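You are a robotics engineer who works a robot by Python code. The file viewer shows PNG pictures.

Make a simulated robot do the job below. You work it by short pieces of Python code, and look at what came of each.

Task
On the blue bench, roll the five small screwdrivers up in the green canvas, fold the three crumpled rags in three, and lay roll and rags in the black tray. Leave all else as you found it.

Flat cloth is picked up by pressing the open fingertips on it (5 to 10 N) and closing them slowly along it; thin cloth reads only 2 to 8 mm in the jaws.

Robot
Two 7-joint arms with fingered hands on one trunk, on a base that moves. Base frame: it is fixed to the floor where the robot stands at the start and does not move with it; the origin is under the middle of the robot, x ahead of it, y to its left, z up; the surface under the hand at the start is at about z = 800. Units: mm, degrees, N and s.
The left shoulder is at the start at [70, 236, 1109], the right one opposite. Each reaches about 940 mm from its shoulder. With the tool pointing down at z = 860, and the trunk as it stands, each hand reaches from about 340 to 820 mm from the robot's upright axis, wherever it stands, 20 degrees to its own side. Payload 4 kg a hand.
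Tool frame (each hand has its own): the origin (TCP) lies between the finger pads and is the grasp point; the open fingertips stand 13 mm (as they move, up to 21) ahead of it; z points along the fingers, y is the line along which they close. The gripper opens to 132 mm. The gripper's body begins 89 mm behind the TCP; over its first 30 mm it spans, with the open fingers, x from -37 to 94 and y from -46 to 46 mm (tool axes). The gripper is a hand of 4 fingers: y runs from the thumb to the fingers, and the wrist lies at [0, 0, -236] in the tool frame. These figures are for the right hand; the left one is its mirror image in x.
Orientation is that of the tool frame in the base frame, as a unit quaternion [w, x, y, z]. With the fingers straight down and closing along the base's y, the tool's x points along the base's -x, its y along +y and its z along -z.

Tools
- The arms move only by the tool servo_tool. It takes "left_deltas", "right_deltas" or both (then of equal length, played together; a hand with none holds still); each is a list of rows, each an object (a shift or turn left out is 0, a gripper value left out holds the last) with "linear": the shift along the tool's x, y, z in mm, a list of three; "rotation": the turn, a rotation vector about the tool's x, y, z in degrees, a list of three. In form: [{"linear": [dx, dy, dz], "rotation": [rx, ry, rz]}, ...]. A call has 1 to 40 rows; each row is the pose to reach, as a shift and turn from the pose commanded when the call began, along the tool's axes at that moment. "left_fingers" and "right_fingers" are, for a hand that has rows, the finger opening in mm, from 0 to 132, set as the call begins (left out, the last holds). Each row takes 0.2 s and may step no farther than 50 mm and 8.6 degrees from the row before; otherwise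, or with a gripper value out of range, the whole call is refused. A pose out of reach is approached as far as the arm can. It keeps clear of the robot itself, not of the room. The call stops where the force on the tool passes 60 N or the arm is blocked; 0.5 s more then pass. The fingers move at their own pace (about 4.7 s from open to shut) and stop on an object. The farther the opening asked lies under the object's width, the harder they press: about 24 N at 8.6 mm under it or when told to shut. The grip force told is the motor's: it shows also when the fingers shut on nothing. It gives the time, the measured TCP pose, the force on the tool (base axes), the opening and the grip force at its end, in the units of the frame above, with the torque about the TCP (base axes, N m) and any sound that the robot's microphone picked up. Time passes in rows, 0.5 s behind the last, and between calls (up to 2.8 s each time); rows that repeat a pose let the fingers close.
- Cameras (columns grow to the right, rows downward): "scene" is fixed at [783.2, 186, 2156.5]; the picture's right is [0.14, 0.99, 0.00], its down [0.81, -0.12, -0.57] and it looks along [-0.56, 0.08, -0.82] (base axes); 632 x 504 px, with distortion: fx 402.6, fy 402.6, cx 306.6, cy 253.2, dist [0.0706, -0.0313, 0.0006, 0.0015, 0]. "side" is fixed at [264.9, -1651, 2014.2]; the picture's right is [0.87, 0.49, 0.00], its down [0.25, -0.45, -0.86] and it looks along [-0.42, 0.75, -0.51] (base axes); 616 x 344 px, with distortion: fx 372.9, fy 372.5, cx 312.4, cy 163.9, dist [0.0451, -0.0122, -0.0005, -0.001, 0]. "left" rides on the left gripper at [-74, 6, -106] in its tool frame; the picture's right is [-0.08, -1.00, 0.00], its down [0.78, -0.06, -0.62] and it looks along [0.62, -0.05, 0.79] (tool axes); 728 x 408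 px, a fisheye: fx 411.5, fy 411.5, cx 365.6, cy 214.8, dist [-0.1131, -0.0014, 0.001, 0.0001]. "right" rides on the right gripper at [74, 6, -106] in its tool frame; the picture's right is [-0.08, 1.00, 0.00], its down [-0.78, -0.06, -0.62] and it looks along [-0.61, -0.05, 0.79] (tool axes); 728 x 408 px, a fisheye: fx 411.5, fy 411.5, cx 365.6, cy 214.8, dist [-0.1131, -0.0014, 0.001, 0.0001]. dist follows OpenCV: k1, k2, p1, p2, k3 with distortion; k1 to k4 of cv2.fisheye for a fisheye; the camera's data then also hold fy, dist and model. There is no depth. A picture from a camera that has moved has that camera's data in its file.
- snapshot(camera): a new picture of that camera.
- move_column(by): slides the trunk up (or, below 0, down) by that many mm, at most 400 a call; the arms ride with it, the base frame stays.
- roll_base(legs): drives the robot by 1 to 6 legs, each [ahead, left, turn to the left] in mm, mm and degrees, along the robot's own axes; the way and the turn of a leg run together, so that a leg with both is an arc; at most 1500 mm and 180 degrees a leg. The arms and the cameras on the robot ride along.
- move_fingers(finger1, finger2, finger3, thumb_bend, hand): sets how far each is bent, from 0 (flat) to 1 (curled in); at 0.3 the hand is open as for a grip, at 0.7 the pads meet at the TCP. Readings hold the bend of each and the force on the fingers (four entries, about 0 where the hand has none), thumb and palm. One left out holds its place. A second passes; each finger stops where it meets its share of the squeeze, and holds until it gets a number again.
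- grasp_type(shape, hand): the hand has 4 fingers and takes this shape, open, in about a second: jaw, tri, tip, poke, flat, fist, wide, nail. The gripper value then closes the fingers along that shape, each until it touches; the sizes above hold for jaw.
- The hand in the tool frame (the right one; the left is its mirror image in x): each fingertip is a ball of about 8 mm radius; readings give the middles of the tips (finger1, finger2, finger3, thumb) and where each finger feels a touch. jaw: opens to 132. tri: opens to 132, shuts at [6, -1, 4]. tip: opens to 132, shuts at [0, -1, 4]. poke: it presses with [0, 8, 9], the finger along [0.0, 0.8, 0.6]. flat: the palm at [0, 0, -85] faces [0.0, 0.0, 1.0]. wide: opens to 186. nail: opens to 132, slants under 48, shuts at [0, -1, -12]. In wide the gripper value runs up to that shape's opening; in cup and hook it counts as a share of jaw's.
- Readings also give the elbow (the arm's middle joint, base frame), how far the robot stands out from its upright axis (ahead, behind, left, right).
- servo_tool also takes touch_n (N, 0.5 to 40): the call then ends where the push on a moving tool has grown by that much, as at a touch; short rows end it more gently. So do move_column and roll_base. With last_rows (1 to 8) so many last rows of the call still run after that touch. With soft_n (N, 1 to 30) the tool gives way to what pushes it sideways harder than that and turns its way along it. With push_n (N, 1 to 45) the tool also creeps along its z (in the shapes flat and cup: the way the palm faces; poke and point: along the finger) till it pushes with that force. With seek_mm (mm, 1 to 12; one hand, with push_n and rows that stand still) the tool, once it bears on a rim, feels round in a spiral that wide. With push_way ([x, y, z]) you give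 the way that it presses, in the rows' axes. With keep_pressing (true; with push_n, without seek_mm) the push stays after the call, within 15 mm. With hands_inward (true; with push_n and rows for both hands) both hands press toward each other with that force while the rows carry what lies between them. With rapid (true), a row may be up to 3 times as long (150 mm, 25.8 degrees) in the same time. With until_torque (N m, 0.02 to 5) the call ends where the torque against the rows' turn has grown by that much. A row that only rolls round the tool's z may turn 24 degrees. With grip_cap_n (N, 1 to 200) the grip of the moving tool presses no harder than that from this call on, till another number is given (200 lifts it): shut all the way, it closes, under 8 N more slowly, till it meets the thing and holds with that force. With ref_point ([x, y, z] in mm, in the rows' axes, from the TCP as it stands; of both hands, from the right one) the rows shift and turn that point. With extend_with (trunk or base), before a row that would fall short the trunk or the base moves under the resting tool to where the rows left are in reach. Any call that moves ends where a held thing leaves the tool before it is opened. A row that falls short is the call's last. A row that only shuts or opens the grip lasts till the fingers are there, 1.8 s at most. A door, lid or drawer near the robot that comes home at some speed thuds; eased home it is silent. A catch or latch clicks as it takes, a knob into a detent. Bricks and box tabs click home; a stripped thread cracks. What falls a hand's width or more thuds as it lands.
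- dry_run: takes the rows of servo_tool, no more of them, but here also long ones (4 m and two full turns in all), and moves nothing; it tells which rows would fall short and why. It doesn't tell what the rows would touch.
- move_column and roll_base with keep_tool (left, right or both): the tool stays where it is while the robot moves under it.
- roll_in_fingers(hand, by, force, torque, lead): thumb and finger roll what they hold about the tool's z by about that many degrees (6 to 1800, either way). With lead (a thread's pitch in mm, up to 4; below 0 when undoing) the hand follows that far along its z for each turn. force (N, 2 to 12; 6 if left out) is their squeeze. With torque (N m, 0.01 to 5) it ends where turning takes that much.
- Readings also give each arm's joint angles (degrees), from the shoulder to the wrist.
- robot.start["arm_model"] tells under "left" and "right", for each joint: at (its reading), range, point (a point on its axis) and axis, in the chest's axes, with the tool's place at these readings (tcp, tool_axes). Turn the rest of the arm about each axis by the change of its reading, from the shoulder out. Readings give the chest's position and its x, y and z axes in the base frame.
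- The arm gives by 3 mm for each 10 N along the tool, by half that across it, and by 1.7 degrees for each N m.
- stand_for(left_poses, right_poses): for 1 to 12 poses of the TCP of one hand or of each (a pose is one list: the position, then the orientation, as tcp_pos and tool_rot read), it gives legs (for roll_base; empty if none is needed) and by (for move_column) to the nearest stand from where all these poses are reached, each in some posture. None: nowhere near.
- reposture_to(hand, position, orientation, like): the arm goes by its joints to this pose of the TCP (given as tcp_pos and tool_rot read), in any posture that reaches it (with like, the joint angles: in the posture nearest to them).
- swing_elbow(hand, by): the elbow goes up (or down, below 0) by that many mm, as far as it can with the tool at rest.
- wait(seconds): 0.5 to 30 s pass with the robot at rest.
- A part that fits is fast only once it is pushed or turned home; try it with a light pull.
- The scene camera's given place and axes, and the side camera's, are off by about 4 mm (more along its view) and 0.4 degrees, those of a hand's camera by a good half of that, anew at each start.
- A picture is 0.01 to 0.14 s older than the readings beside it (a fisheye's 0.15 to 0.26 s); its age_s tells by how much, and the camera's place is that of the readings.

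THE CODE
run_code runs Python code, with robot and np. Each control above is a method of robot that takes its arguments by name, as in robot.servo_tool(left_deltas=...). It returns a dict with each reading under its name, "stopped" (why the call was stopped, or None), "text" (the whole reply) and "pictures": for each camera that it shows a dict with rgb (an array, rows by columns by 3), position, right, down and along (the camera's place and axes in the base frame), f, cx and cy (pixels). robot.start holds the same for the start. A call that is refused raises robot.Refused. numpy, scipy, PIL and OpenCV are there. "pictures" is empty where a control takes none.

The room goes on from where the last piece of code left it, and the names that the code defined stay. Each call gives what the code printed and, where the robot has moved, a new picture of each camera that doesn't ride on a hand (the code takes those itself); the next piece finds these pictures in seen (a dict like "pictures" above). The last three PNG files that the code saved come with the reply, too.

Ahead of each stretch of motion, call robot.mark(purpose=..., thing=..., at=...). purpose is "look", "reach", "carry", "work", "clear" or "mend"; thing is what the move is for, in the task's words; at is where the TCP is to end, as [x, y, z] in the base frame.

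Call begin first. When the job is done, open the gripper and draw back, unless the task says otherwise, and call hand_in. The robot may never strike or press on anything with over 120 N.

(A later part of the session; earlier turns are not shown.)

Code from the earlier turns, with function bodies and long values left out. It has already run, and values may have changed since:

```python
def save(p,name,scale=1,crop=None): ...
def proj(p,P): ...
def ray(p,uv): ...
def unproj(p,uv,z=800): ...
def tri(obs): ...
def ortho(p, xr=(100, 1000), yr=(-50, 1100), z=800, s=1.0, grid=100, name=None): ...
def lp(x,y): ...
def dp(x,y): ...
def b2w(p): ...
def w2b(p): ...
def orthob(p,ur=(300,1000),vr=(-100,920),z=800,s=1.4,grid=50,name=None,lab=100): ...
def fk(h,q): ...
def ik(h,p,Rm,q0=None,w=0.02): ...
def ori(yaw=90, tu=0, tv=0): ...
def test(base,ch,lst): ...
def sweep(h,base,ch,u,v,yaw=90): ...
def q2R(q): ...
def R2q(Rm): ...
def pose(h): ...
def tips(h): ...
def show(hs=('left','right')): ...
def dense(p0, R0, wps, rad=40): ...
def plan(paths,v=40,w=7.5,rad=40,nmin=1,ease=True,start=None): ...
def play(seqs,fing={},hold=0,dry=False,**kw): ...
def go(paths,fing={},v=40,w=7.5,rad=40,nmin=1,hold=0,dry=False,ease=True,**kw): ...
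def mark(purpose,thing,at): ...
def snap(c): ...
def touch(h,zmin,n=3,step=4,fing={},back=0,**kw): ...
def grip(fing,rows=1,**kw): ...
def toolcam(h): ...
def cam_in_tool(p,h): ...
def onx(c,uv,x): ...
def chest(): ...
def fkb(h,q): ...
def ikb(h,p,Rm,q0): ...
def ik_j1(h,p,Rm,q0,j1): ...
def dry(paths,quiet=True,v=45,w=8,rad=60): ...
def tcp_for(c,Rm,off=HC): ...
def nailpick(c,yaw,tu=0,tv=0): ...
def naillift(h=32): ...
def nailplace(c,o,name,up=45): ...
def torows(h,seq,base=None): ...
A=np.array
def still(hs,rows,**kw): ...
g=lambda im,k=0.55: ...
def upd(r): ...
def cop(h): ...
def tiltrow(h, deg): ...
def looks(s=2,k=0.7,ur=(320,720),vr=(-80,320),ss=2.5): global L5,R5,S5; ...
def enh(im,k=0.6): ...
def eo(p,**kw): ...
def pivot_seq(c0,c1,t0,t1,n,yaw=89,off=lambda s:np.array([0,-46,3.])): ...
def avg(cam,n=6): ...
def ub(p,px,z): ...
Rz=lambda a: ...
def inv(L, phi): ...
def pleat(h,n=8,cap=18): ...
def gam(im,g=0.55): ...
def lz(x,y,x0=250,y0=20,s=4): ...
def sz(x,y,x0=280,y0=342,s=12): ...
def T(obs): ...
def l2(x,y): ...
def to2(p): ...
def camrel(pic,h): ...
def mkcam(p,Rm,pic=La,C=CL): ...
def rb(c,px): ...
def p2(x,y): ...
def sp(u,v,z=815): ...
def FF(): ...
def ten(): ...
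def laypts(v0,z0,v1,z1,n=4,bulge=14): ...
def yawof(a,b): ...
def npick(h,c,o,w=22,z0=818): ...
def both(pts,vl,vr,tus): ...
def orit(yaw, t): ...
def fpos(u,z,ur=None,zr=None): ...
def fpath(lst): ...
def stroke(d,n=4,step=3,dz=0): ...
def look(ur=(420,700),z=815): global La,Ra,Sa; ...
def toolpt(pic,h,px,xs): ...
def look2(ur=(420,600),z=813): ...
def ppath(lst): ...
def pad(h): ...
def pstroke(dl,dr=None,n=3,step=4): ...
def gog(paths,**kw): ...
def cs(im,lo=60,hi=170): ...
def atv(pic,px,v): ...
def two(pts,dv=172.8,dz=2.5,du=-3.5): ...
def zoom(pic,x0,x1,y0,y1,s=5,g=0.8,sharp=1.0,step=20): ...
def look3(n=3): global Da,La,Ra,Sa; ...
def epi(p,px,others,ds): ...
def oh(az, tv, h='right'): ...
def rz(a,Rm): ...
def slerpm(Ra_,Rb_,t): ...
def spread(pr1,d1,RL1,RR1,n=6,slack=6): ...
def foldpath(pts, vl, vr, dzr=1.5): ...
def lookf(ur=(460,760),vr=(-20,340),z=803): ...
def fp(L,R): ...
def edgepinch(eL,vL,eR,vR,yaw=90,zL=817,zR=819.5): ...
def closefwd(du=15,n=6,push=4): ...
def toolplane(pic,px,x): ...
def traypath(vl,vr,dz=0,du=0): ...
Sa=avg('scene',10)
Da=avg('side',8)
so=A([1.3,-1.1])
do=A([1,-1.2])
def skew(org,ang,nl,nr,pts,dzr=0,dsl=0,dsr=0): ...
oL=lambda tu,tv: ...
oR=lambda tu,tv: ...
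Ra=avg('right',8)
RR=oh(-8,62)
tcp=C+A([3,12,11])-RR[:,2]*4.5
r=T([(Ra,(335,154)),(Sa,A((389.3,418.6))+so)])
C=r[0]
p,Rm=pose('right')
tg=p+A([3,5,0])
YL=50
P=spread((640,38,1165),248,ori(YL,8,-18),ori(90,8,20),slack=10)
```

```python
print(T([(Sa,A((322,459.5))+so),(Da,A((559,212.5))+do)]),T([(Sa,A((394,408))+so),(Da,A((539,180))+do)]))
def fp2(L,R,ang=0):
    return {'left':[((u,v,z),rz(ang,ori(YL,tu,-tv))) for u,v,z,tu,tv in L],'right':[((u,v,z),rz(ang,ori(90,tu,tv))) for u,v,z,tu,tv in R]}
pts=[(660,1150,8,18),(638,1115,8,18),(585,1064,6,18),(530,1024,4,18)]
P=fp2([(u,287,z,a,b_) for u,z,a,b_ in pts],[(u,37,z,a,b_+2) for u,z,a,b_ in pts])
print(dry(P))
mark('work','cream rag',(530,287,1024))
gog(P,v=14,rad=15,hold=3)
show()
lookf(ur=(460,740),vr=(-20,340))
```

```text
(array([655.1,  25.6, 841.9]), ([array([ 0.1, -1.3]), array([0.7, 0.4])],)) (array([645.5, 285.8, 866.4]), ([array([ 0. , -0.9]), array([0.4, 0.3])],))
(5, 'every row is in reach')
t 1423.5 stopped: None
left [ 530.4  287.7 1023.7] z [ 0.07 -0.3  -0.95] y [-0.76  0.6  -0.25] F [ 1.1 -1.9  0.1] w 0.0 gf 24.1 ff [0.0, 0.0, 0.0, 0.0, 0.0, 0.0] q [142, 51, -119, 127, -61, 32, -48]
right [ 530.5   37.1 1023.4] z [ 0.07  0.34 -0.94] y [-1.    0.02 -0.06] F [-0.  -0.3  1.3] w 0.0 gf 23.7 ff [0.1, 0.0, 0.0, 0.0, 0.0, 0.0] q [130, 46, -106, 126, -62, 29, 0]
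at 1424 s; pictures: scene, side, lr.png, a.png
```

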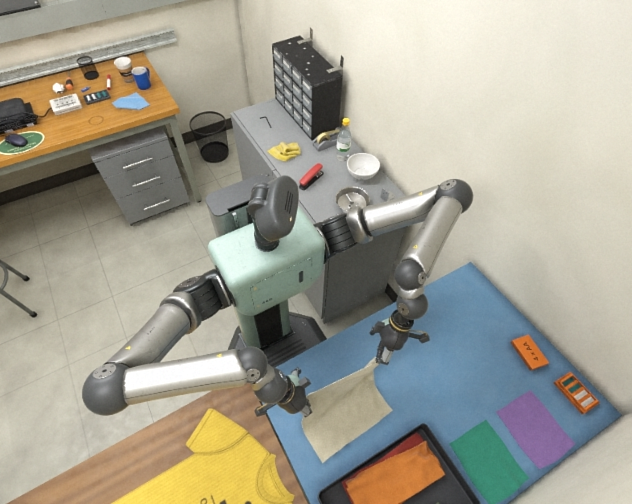

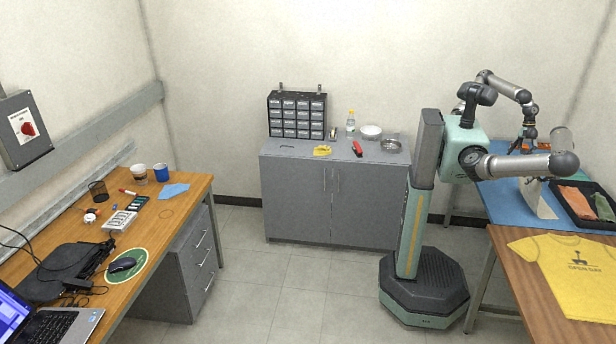

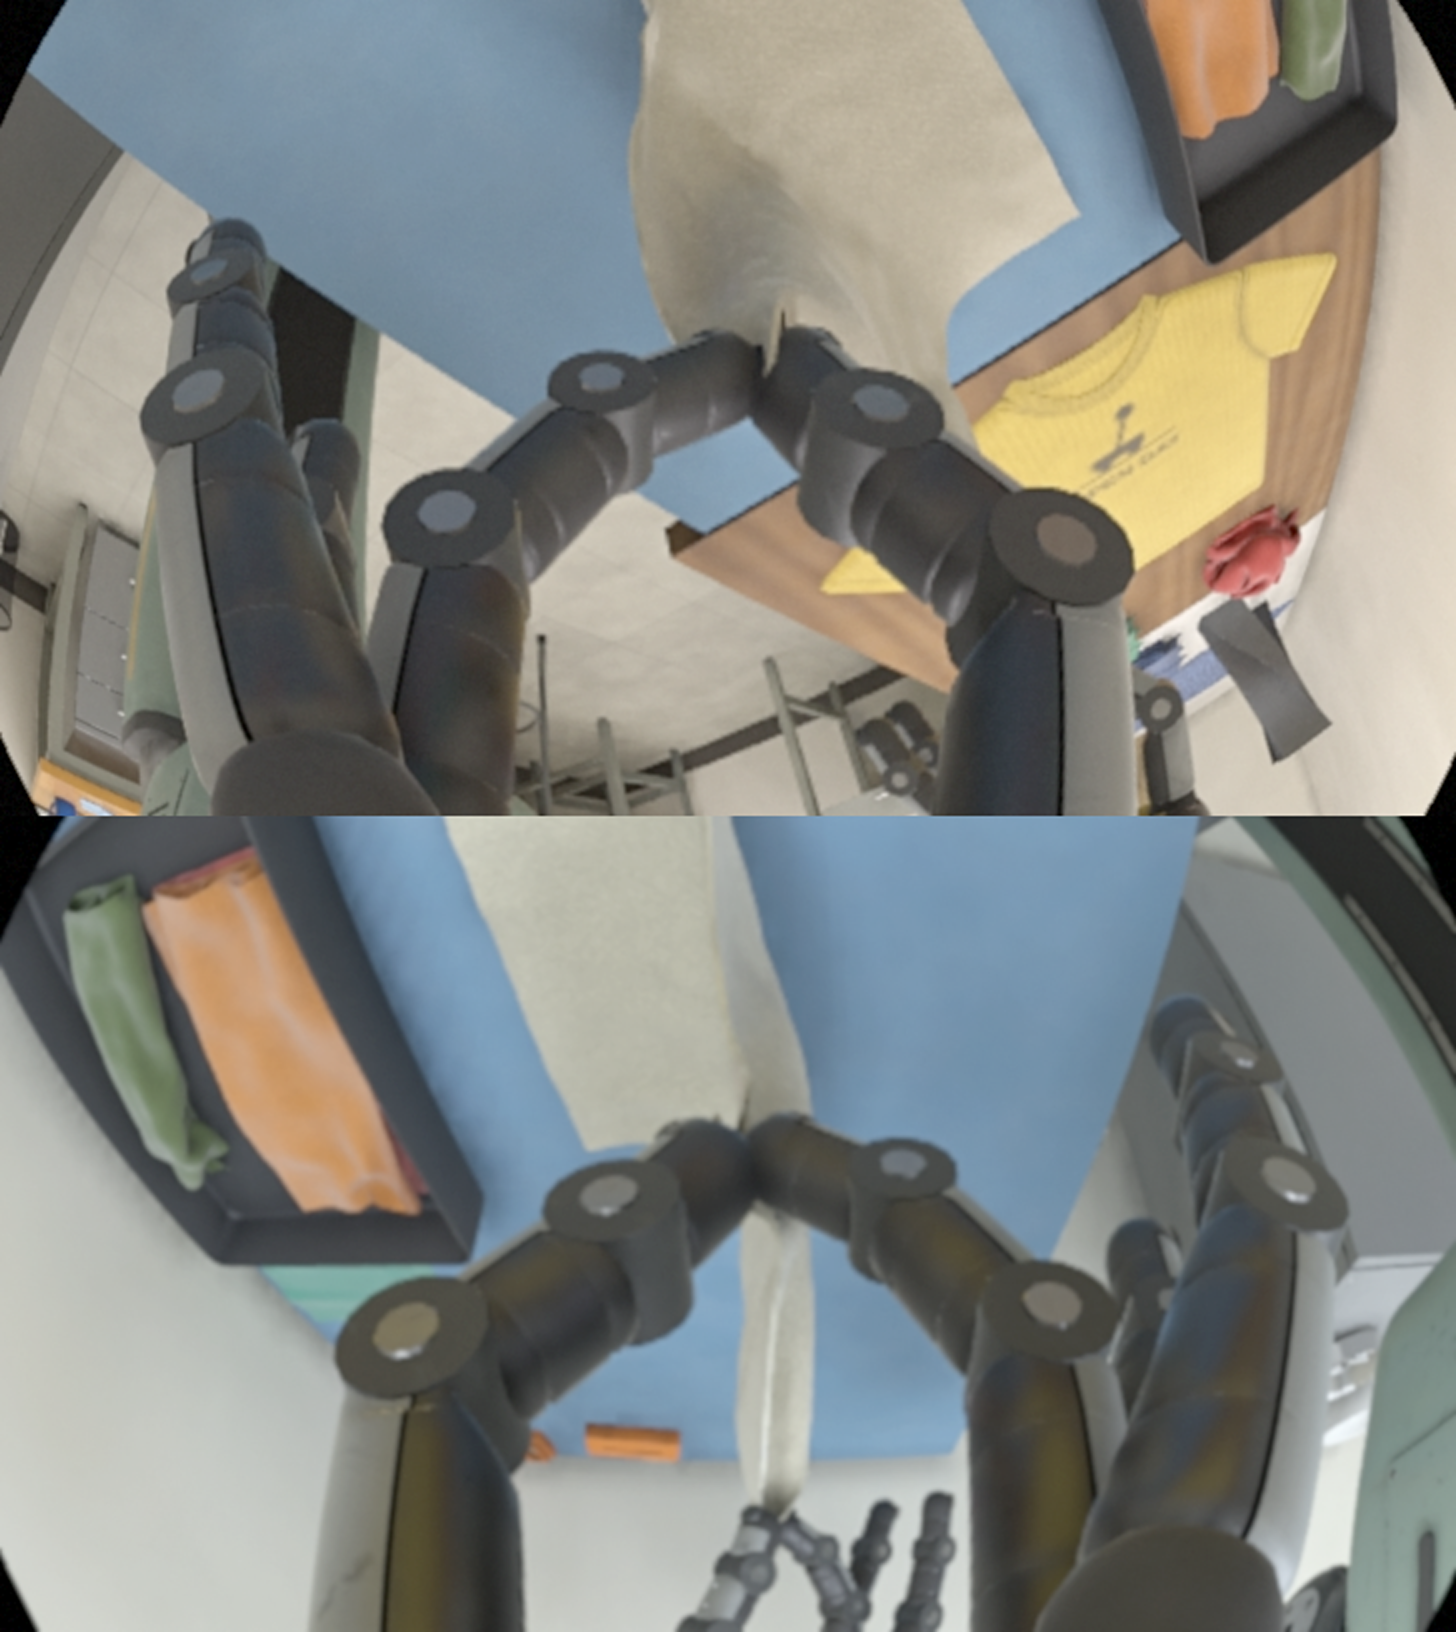

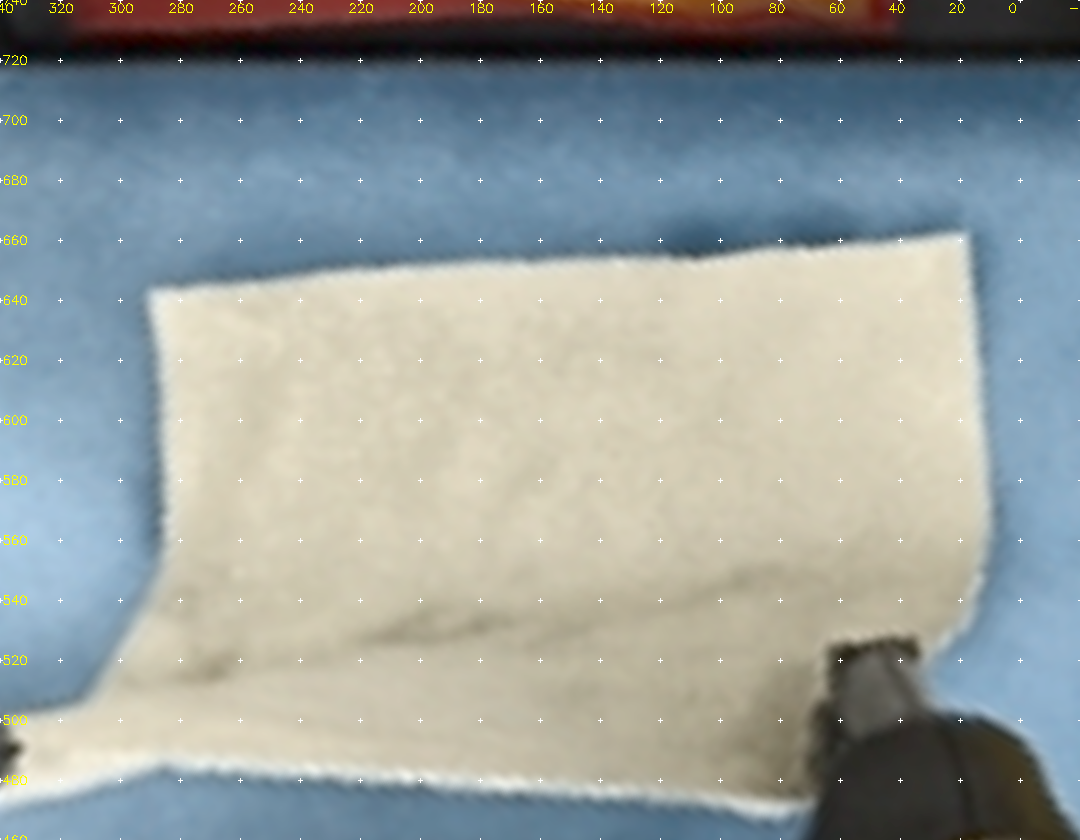

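```python
org=A([652.5,154]); ang=4; a=np.radians(ang); e=A([np.cos(a),np.sin(a)]); n=A([-np.sin(a),np.cos(a)])
def sk(pts,nn): return [(*(org+e*s+n*nn),z,tu,tv) for s,z,tu,tv in pts]
P=fp2(sk([(-108,1008,3,18),(-86,1002,4,18),(-35,950,4,16),(17,898,4,14)],130),sk([(-108,1031,3,20),(-86,1025,4,20),(-33,972,4,18),(22,917,4,15)],-119),ang)
print(dry(P))
mark('work','cream rag',P['left'][-1][0])
gog(P,v=13,rad=12,hold=3)
show()
lookf(ur=(460,740),vr=(-20,340))
```

```text
(5, 'every row is in reach')
t 1427.6 stopped: None
left [660.4 285.  897.7] z [ 0.09 -0.24 -0.97] y [-0.81  0.55 -0.21] F [ 0.8 -1.8  0. ] w 0.0 gf 23.5 ff [0.1, 0.0, 0.0, 0.0, 0.1, 0.0] q [120, 37, -124, 104, -54, 20, -57]
right [682.3  36.6 917.6] z [ 0.06  0.26 -0.96] y [-1.   -0.05 -0.07] F [ 0.1 -0.5  1.1] w 0.0 gf 24.4 ff [0.0, 0.0, 0.0, 0.1, 0.0, 0.0] q [117, 29, -118, 95, -57, 25, -23]
at 1428 s; pictures: scene, side, lr.png, a.png
```

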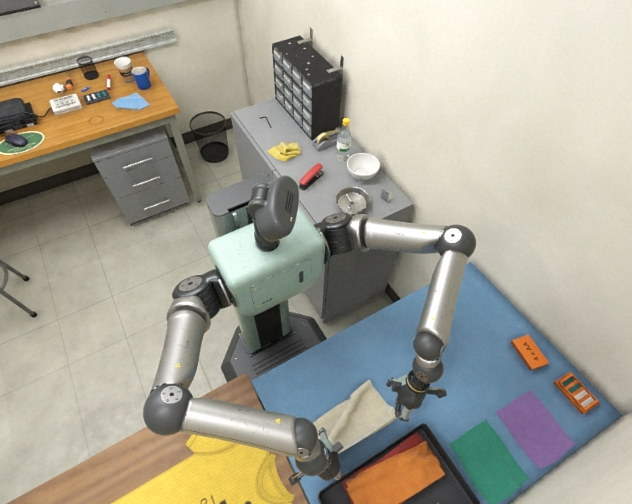

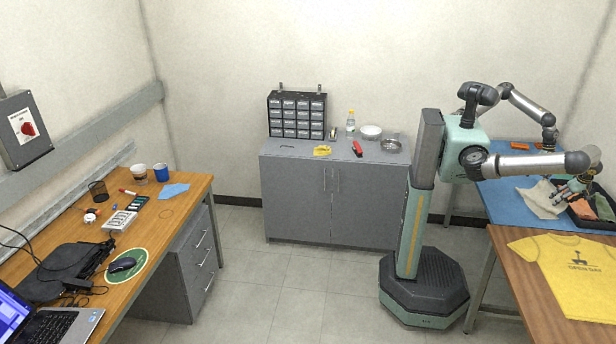

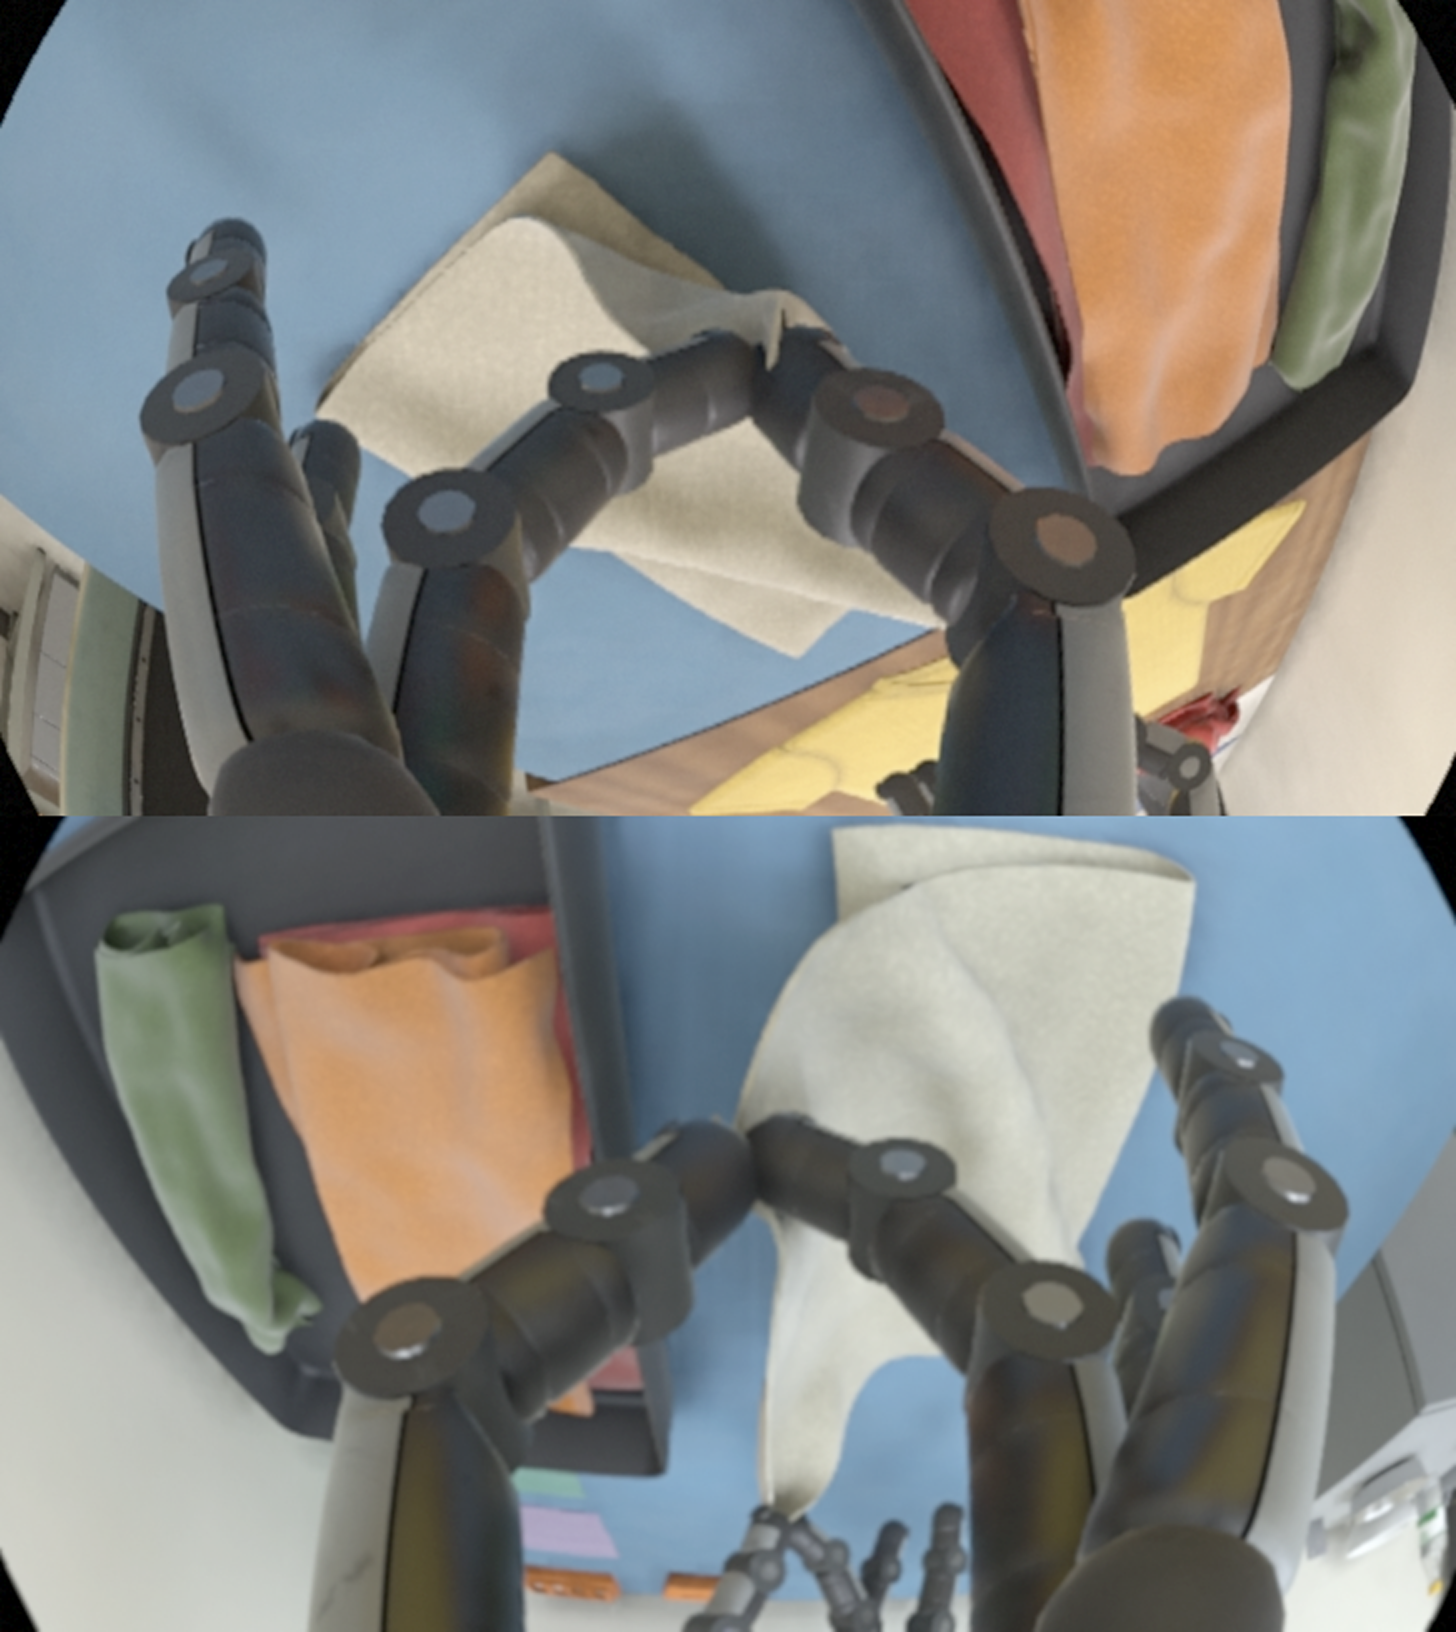

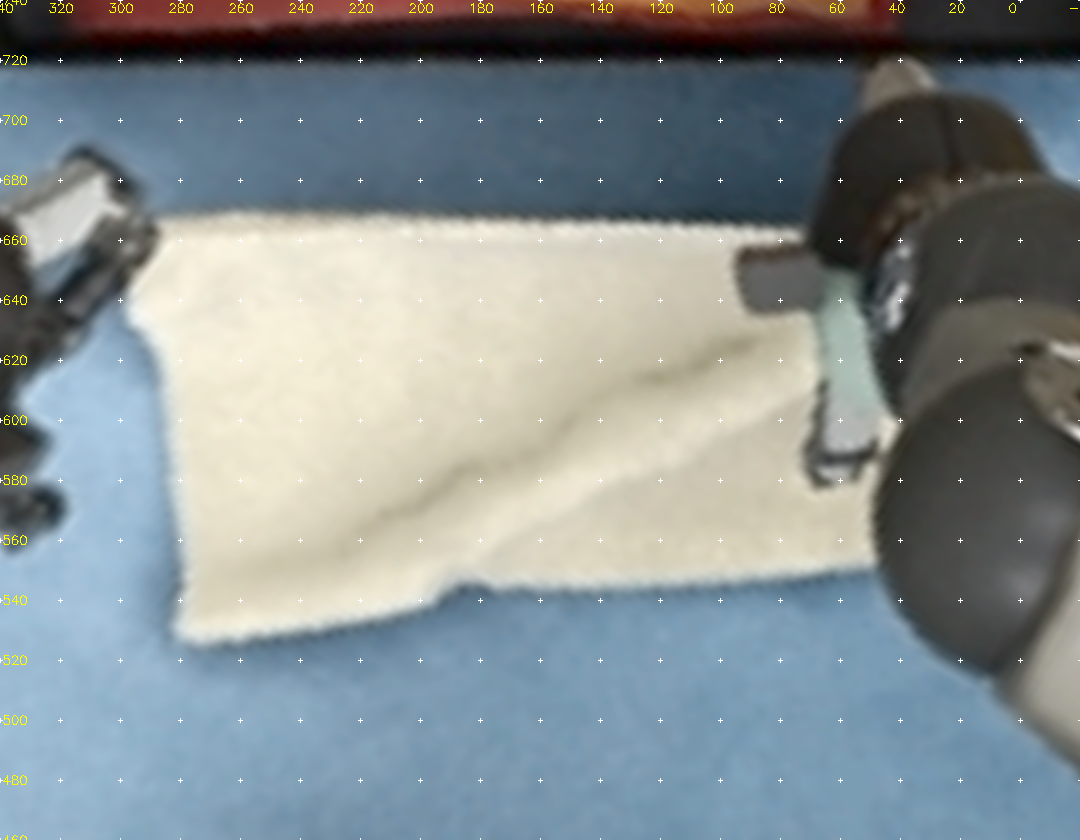

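```python
mark('mend','cream rag',(660,284,910))
P=fp2(sk([(-35,965,4,16),(-88,1018,3,18),(-112,1024,3,18)],128),sk([(-35,975,4,18),(-88,1026,3,20),(-112,1030,3,20)],-122.5),ang)
gog(P,v=16,rad=12,hold=1)
lookf(ur=(460,740),vr=(-20,340))
show()
```

```text
t 1430.7 stopped: None
left [ 531.2  273.6 1024.1] z [ 0.07 -0.3  -0.95] y [-0.81  0.54 -0.23] F [ 0.7 -2.   0.5] w 0.0 gf 24.0 ff [0.0, 0.0, 0.1, 0.1, 0.0, 0.1] q [137, 50, -113, 127, -63, 31, -42]
right [ 549.2   23.9 1029.9] z [ 0.02  0.34 -0.94] y [-1.   -0.05 -0.05] F [-0.1 -0.5  0.9] w 0.0 gf 24.4 ff [0.1, 0.0, 0.0, 0.0, 0.1, 0.0] q [130, 45, -107, 120, -63, 33, -9]
at 1431 s; pictures: scene, side, lr.png, a.png
```

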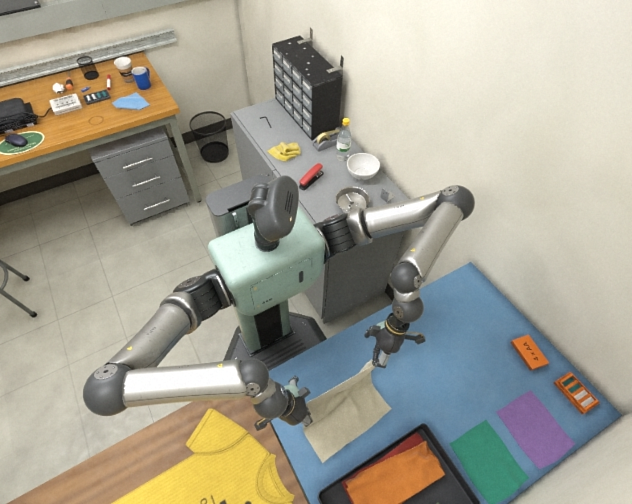

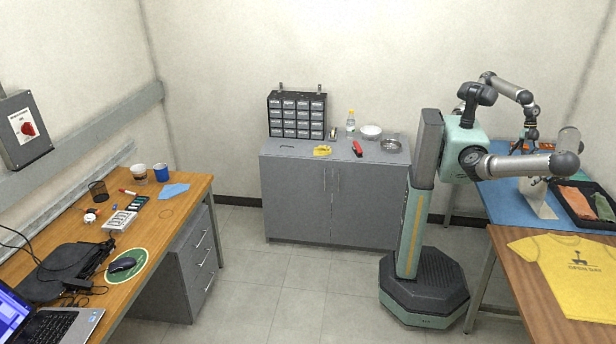

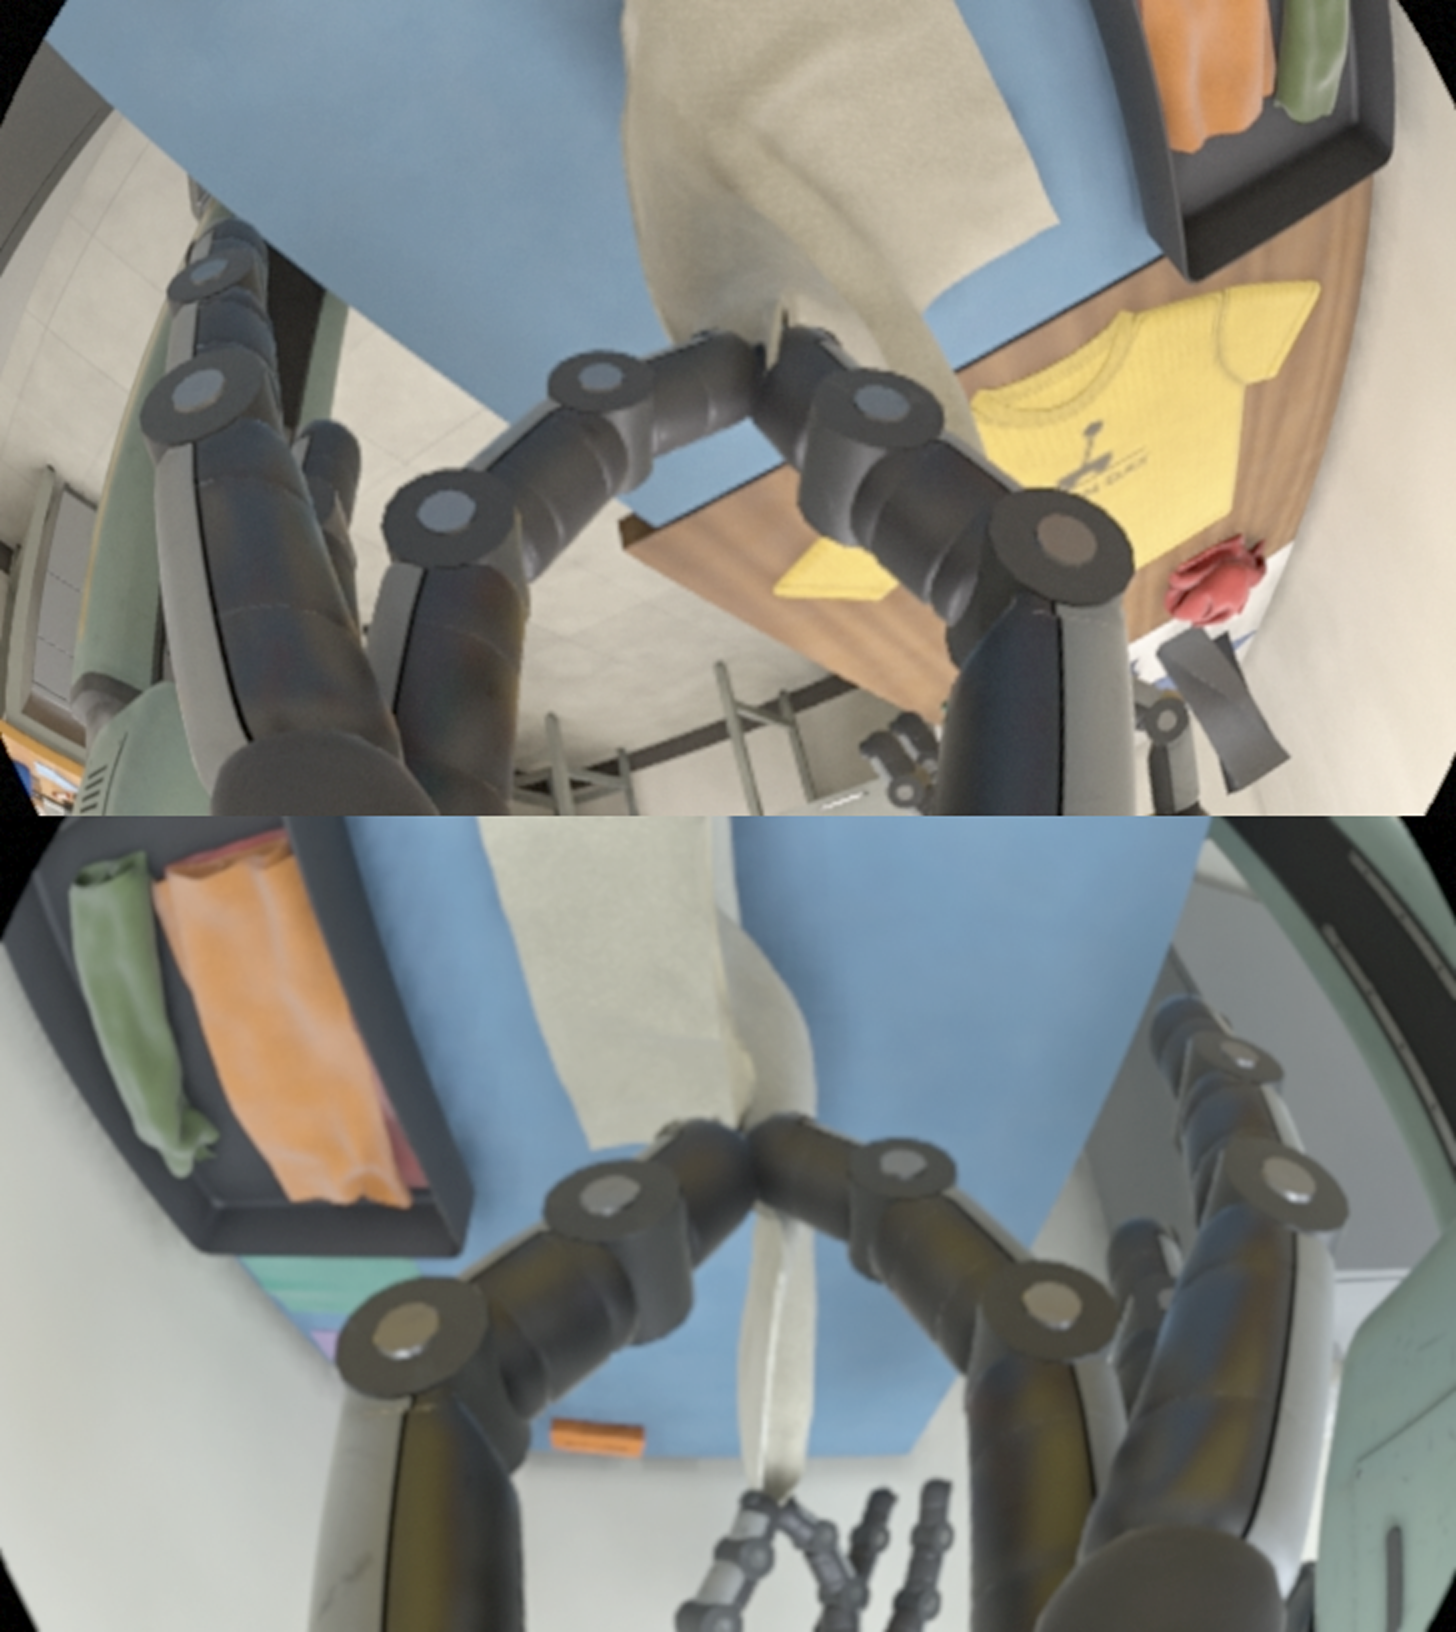

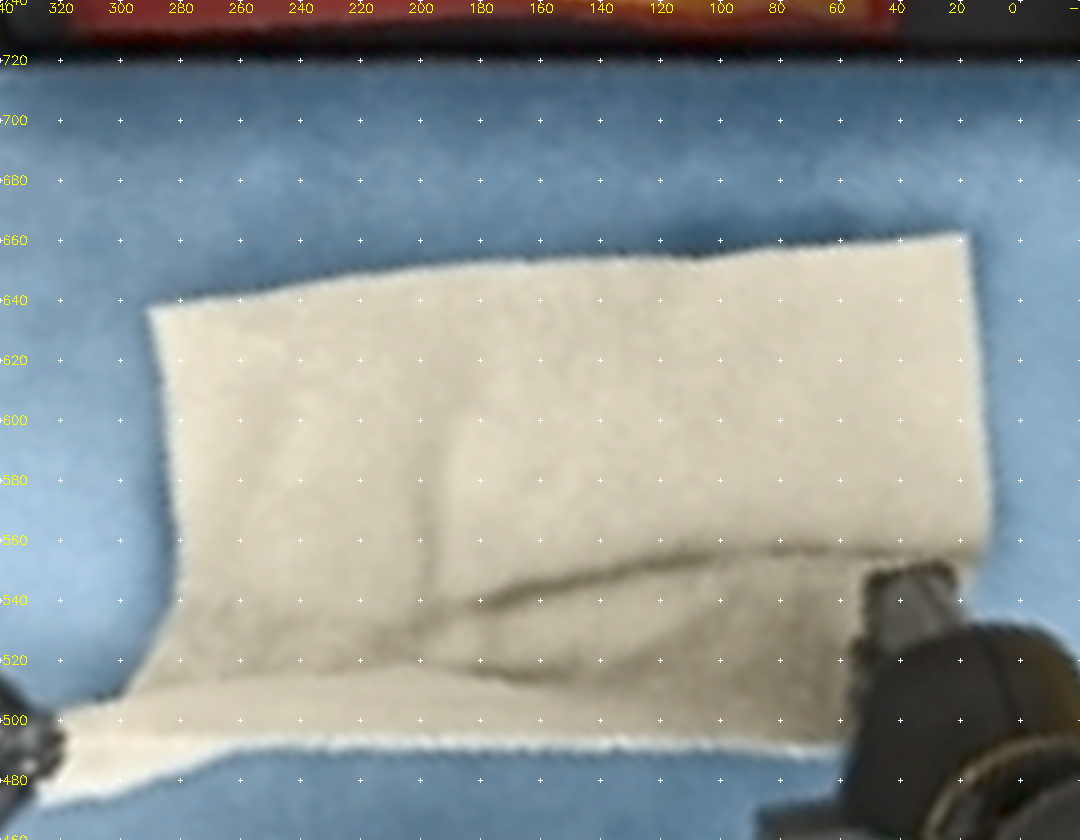

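```python
P=fp2(sk([(-140,1016,3,18),(-165,1004,3,18)],135),sk([(-145,1030,3,20),(-172,1020,3,20)],-120),ang)
gog(P,v=12,rad=10,hold=1)
lookf(ur=(460,740),vr=(-20,340))
show()
```

```text
t 1433.0 stopped: None
left [ 479.6  276.1 1003.8] z [ 0.07 -0.31 -0.95] y [-0.81  0.54 -0.24] F [ 0.7 -2.3  0.4] w 0.0 gf 24.2 ff [0.0, 0.1, 0.1, 0.1, 0.1, 0.0] q [138, 55, -112, 138, -62, 28, -35]
right [ 490.1   22.4 1019.8] z [ 0.03  0.34 -0.94] y [-1.   -0.05 -0.05] F [ 0.2 -0.2  0.9] w 0.0 gf 23.6 ff [0.0, 0.0, 0.1, 0.0, 0.0, 0.1] q [132, 50, -105, 133, -62, 31, -1]
at 1433 s; pictures: scene, side, lr.png, a.png
```

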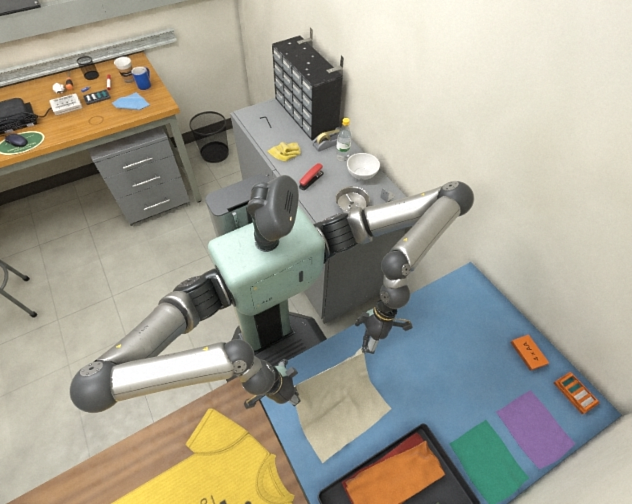

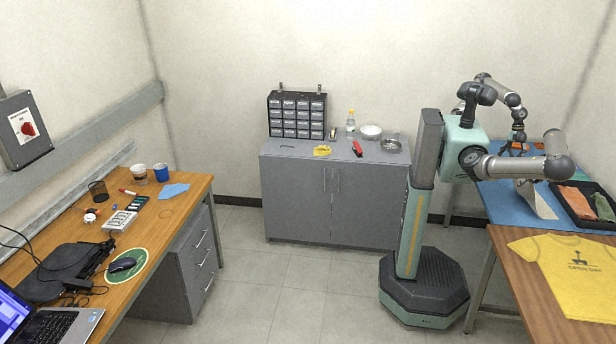

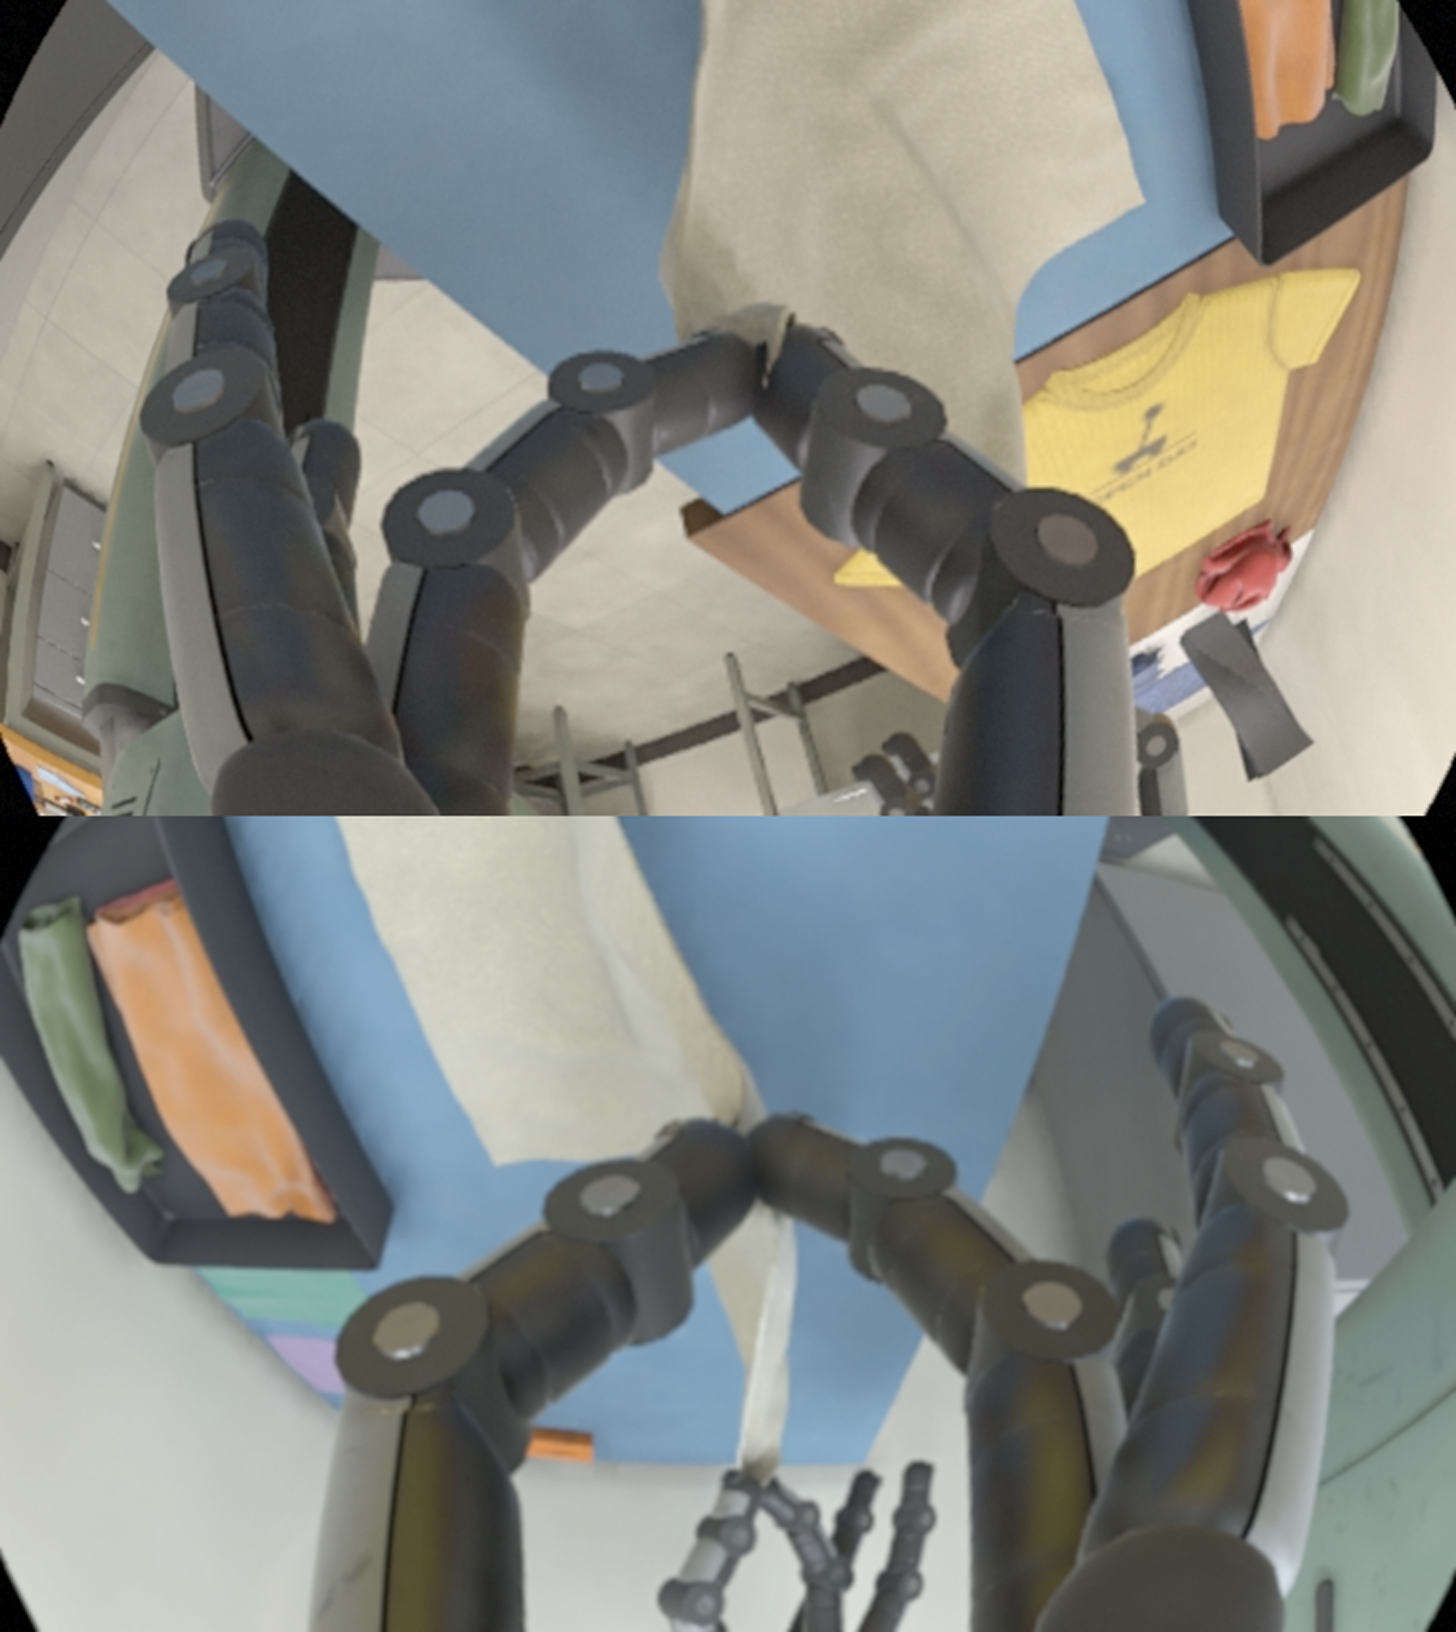

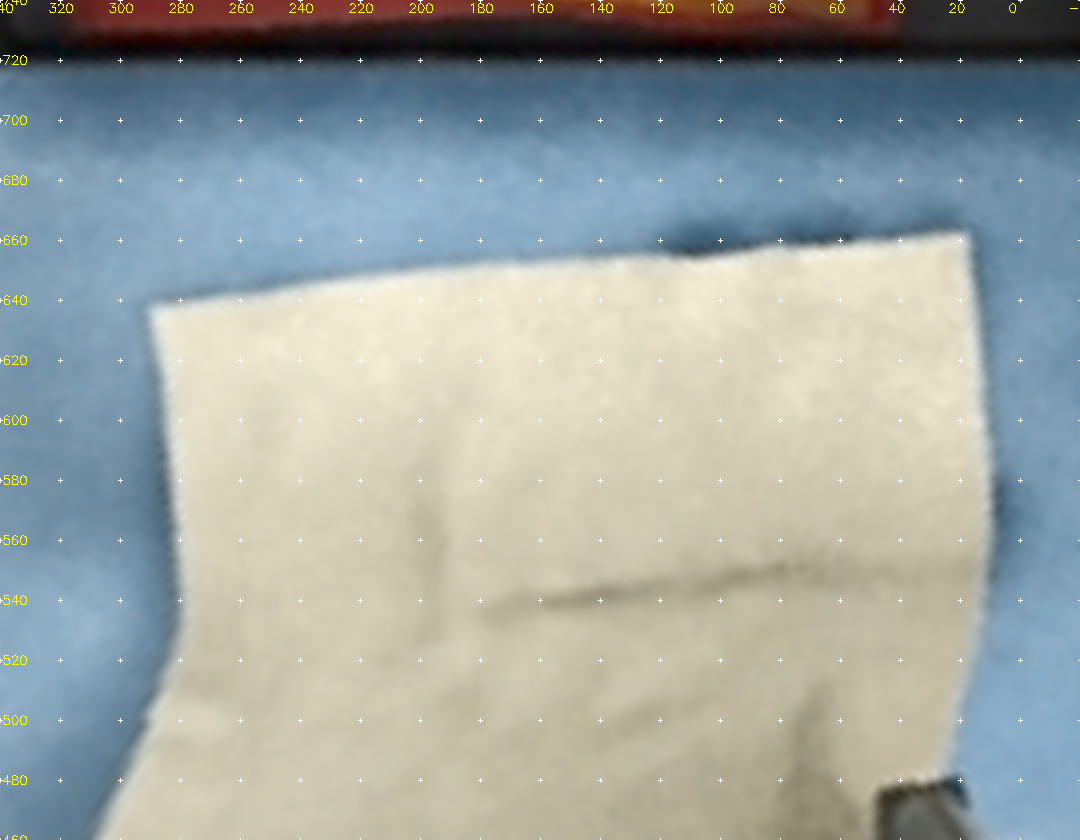

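```python
org=A([651,154]); ang=5; a=np.radians(ang); e=A([np.cos(a),np.sin(a)]); n=A([-np.sin(a),np.cos(a)])
P=fp2(sk([(-112,1014,3,18),(-86,1008,4,18),(-35,957,4,16),(19,903,4,14)],131),sk([(-112,1030,3,20),(-86,1024,4,20),(-33,971,4,18),(22,917,4,15)],-123.5),ang)
mark('work','cream rag',P['left'][-1][0])
gog(P,v=13,rad=12,hold=2)
show()
lookf(ur=(460,740),vr=(-20,340))
```

```text
t 1437.7 stopped: None
left [658.4 286.2 904.2] z [ 0.1  -0.24 -0.97] y [-0.81  0.54 -0.21] F [ 0.7 -2.1  0.5] w 0.0 gf 24.1 ff [0.0, 0.0, 0.0, 0.0, 0.0, 0.0] q [120, 38, -123, 104, -56, 20, -56]
right [683.2  32.8 917.4] z [ 0.05  0.26 -0.96] y [-1.   -0.07 -0.07] F [ 0.3 -0.1  0.8] w 0.0 gf 24.1 ff [0.0, 0.0, 0.1, 0.0, 0.0, 0.0] q [117, 29, -118, 94, -57, 25, -25]
at 1438 s; pictures: scene, side, lr.png, a.png
```

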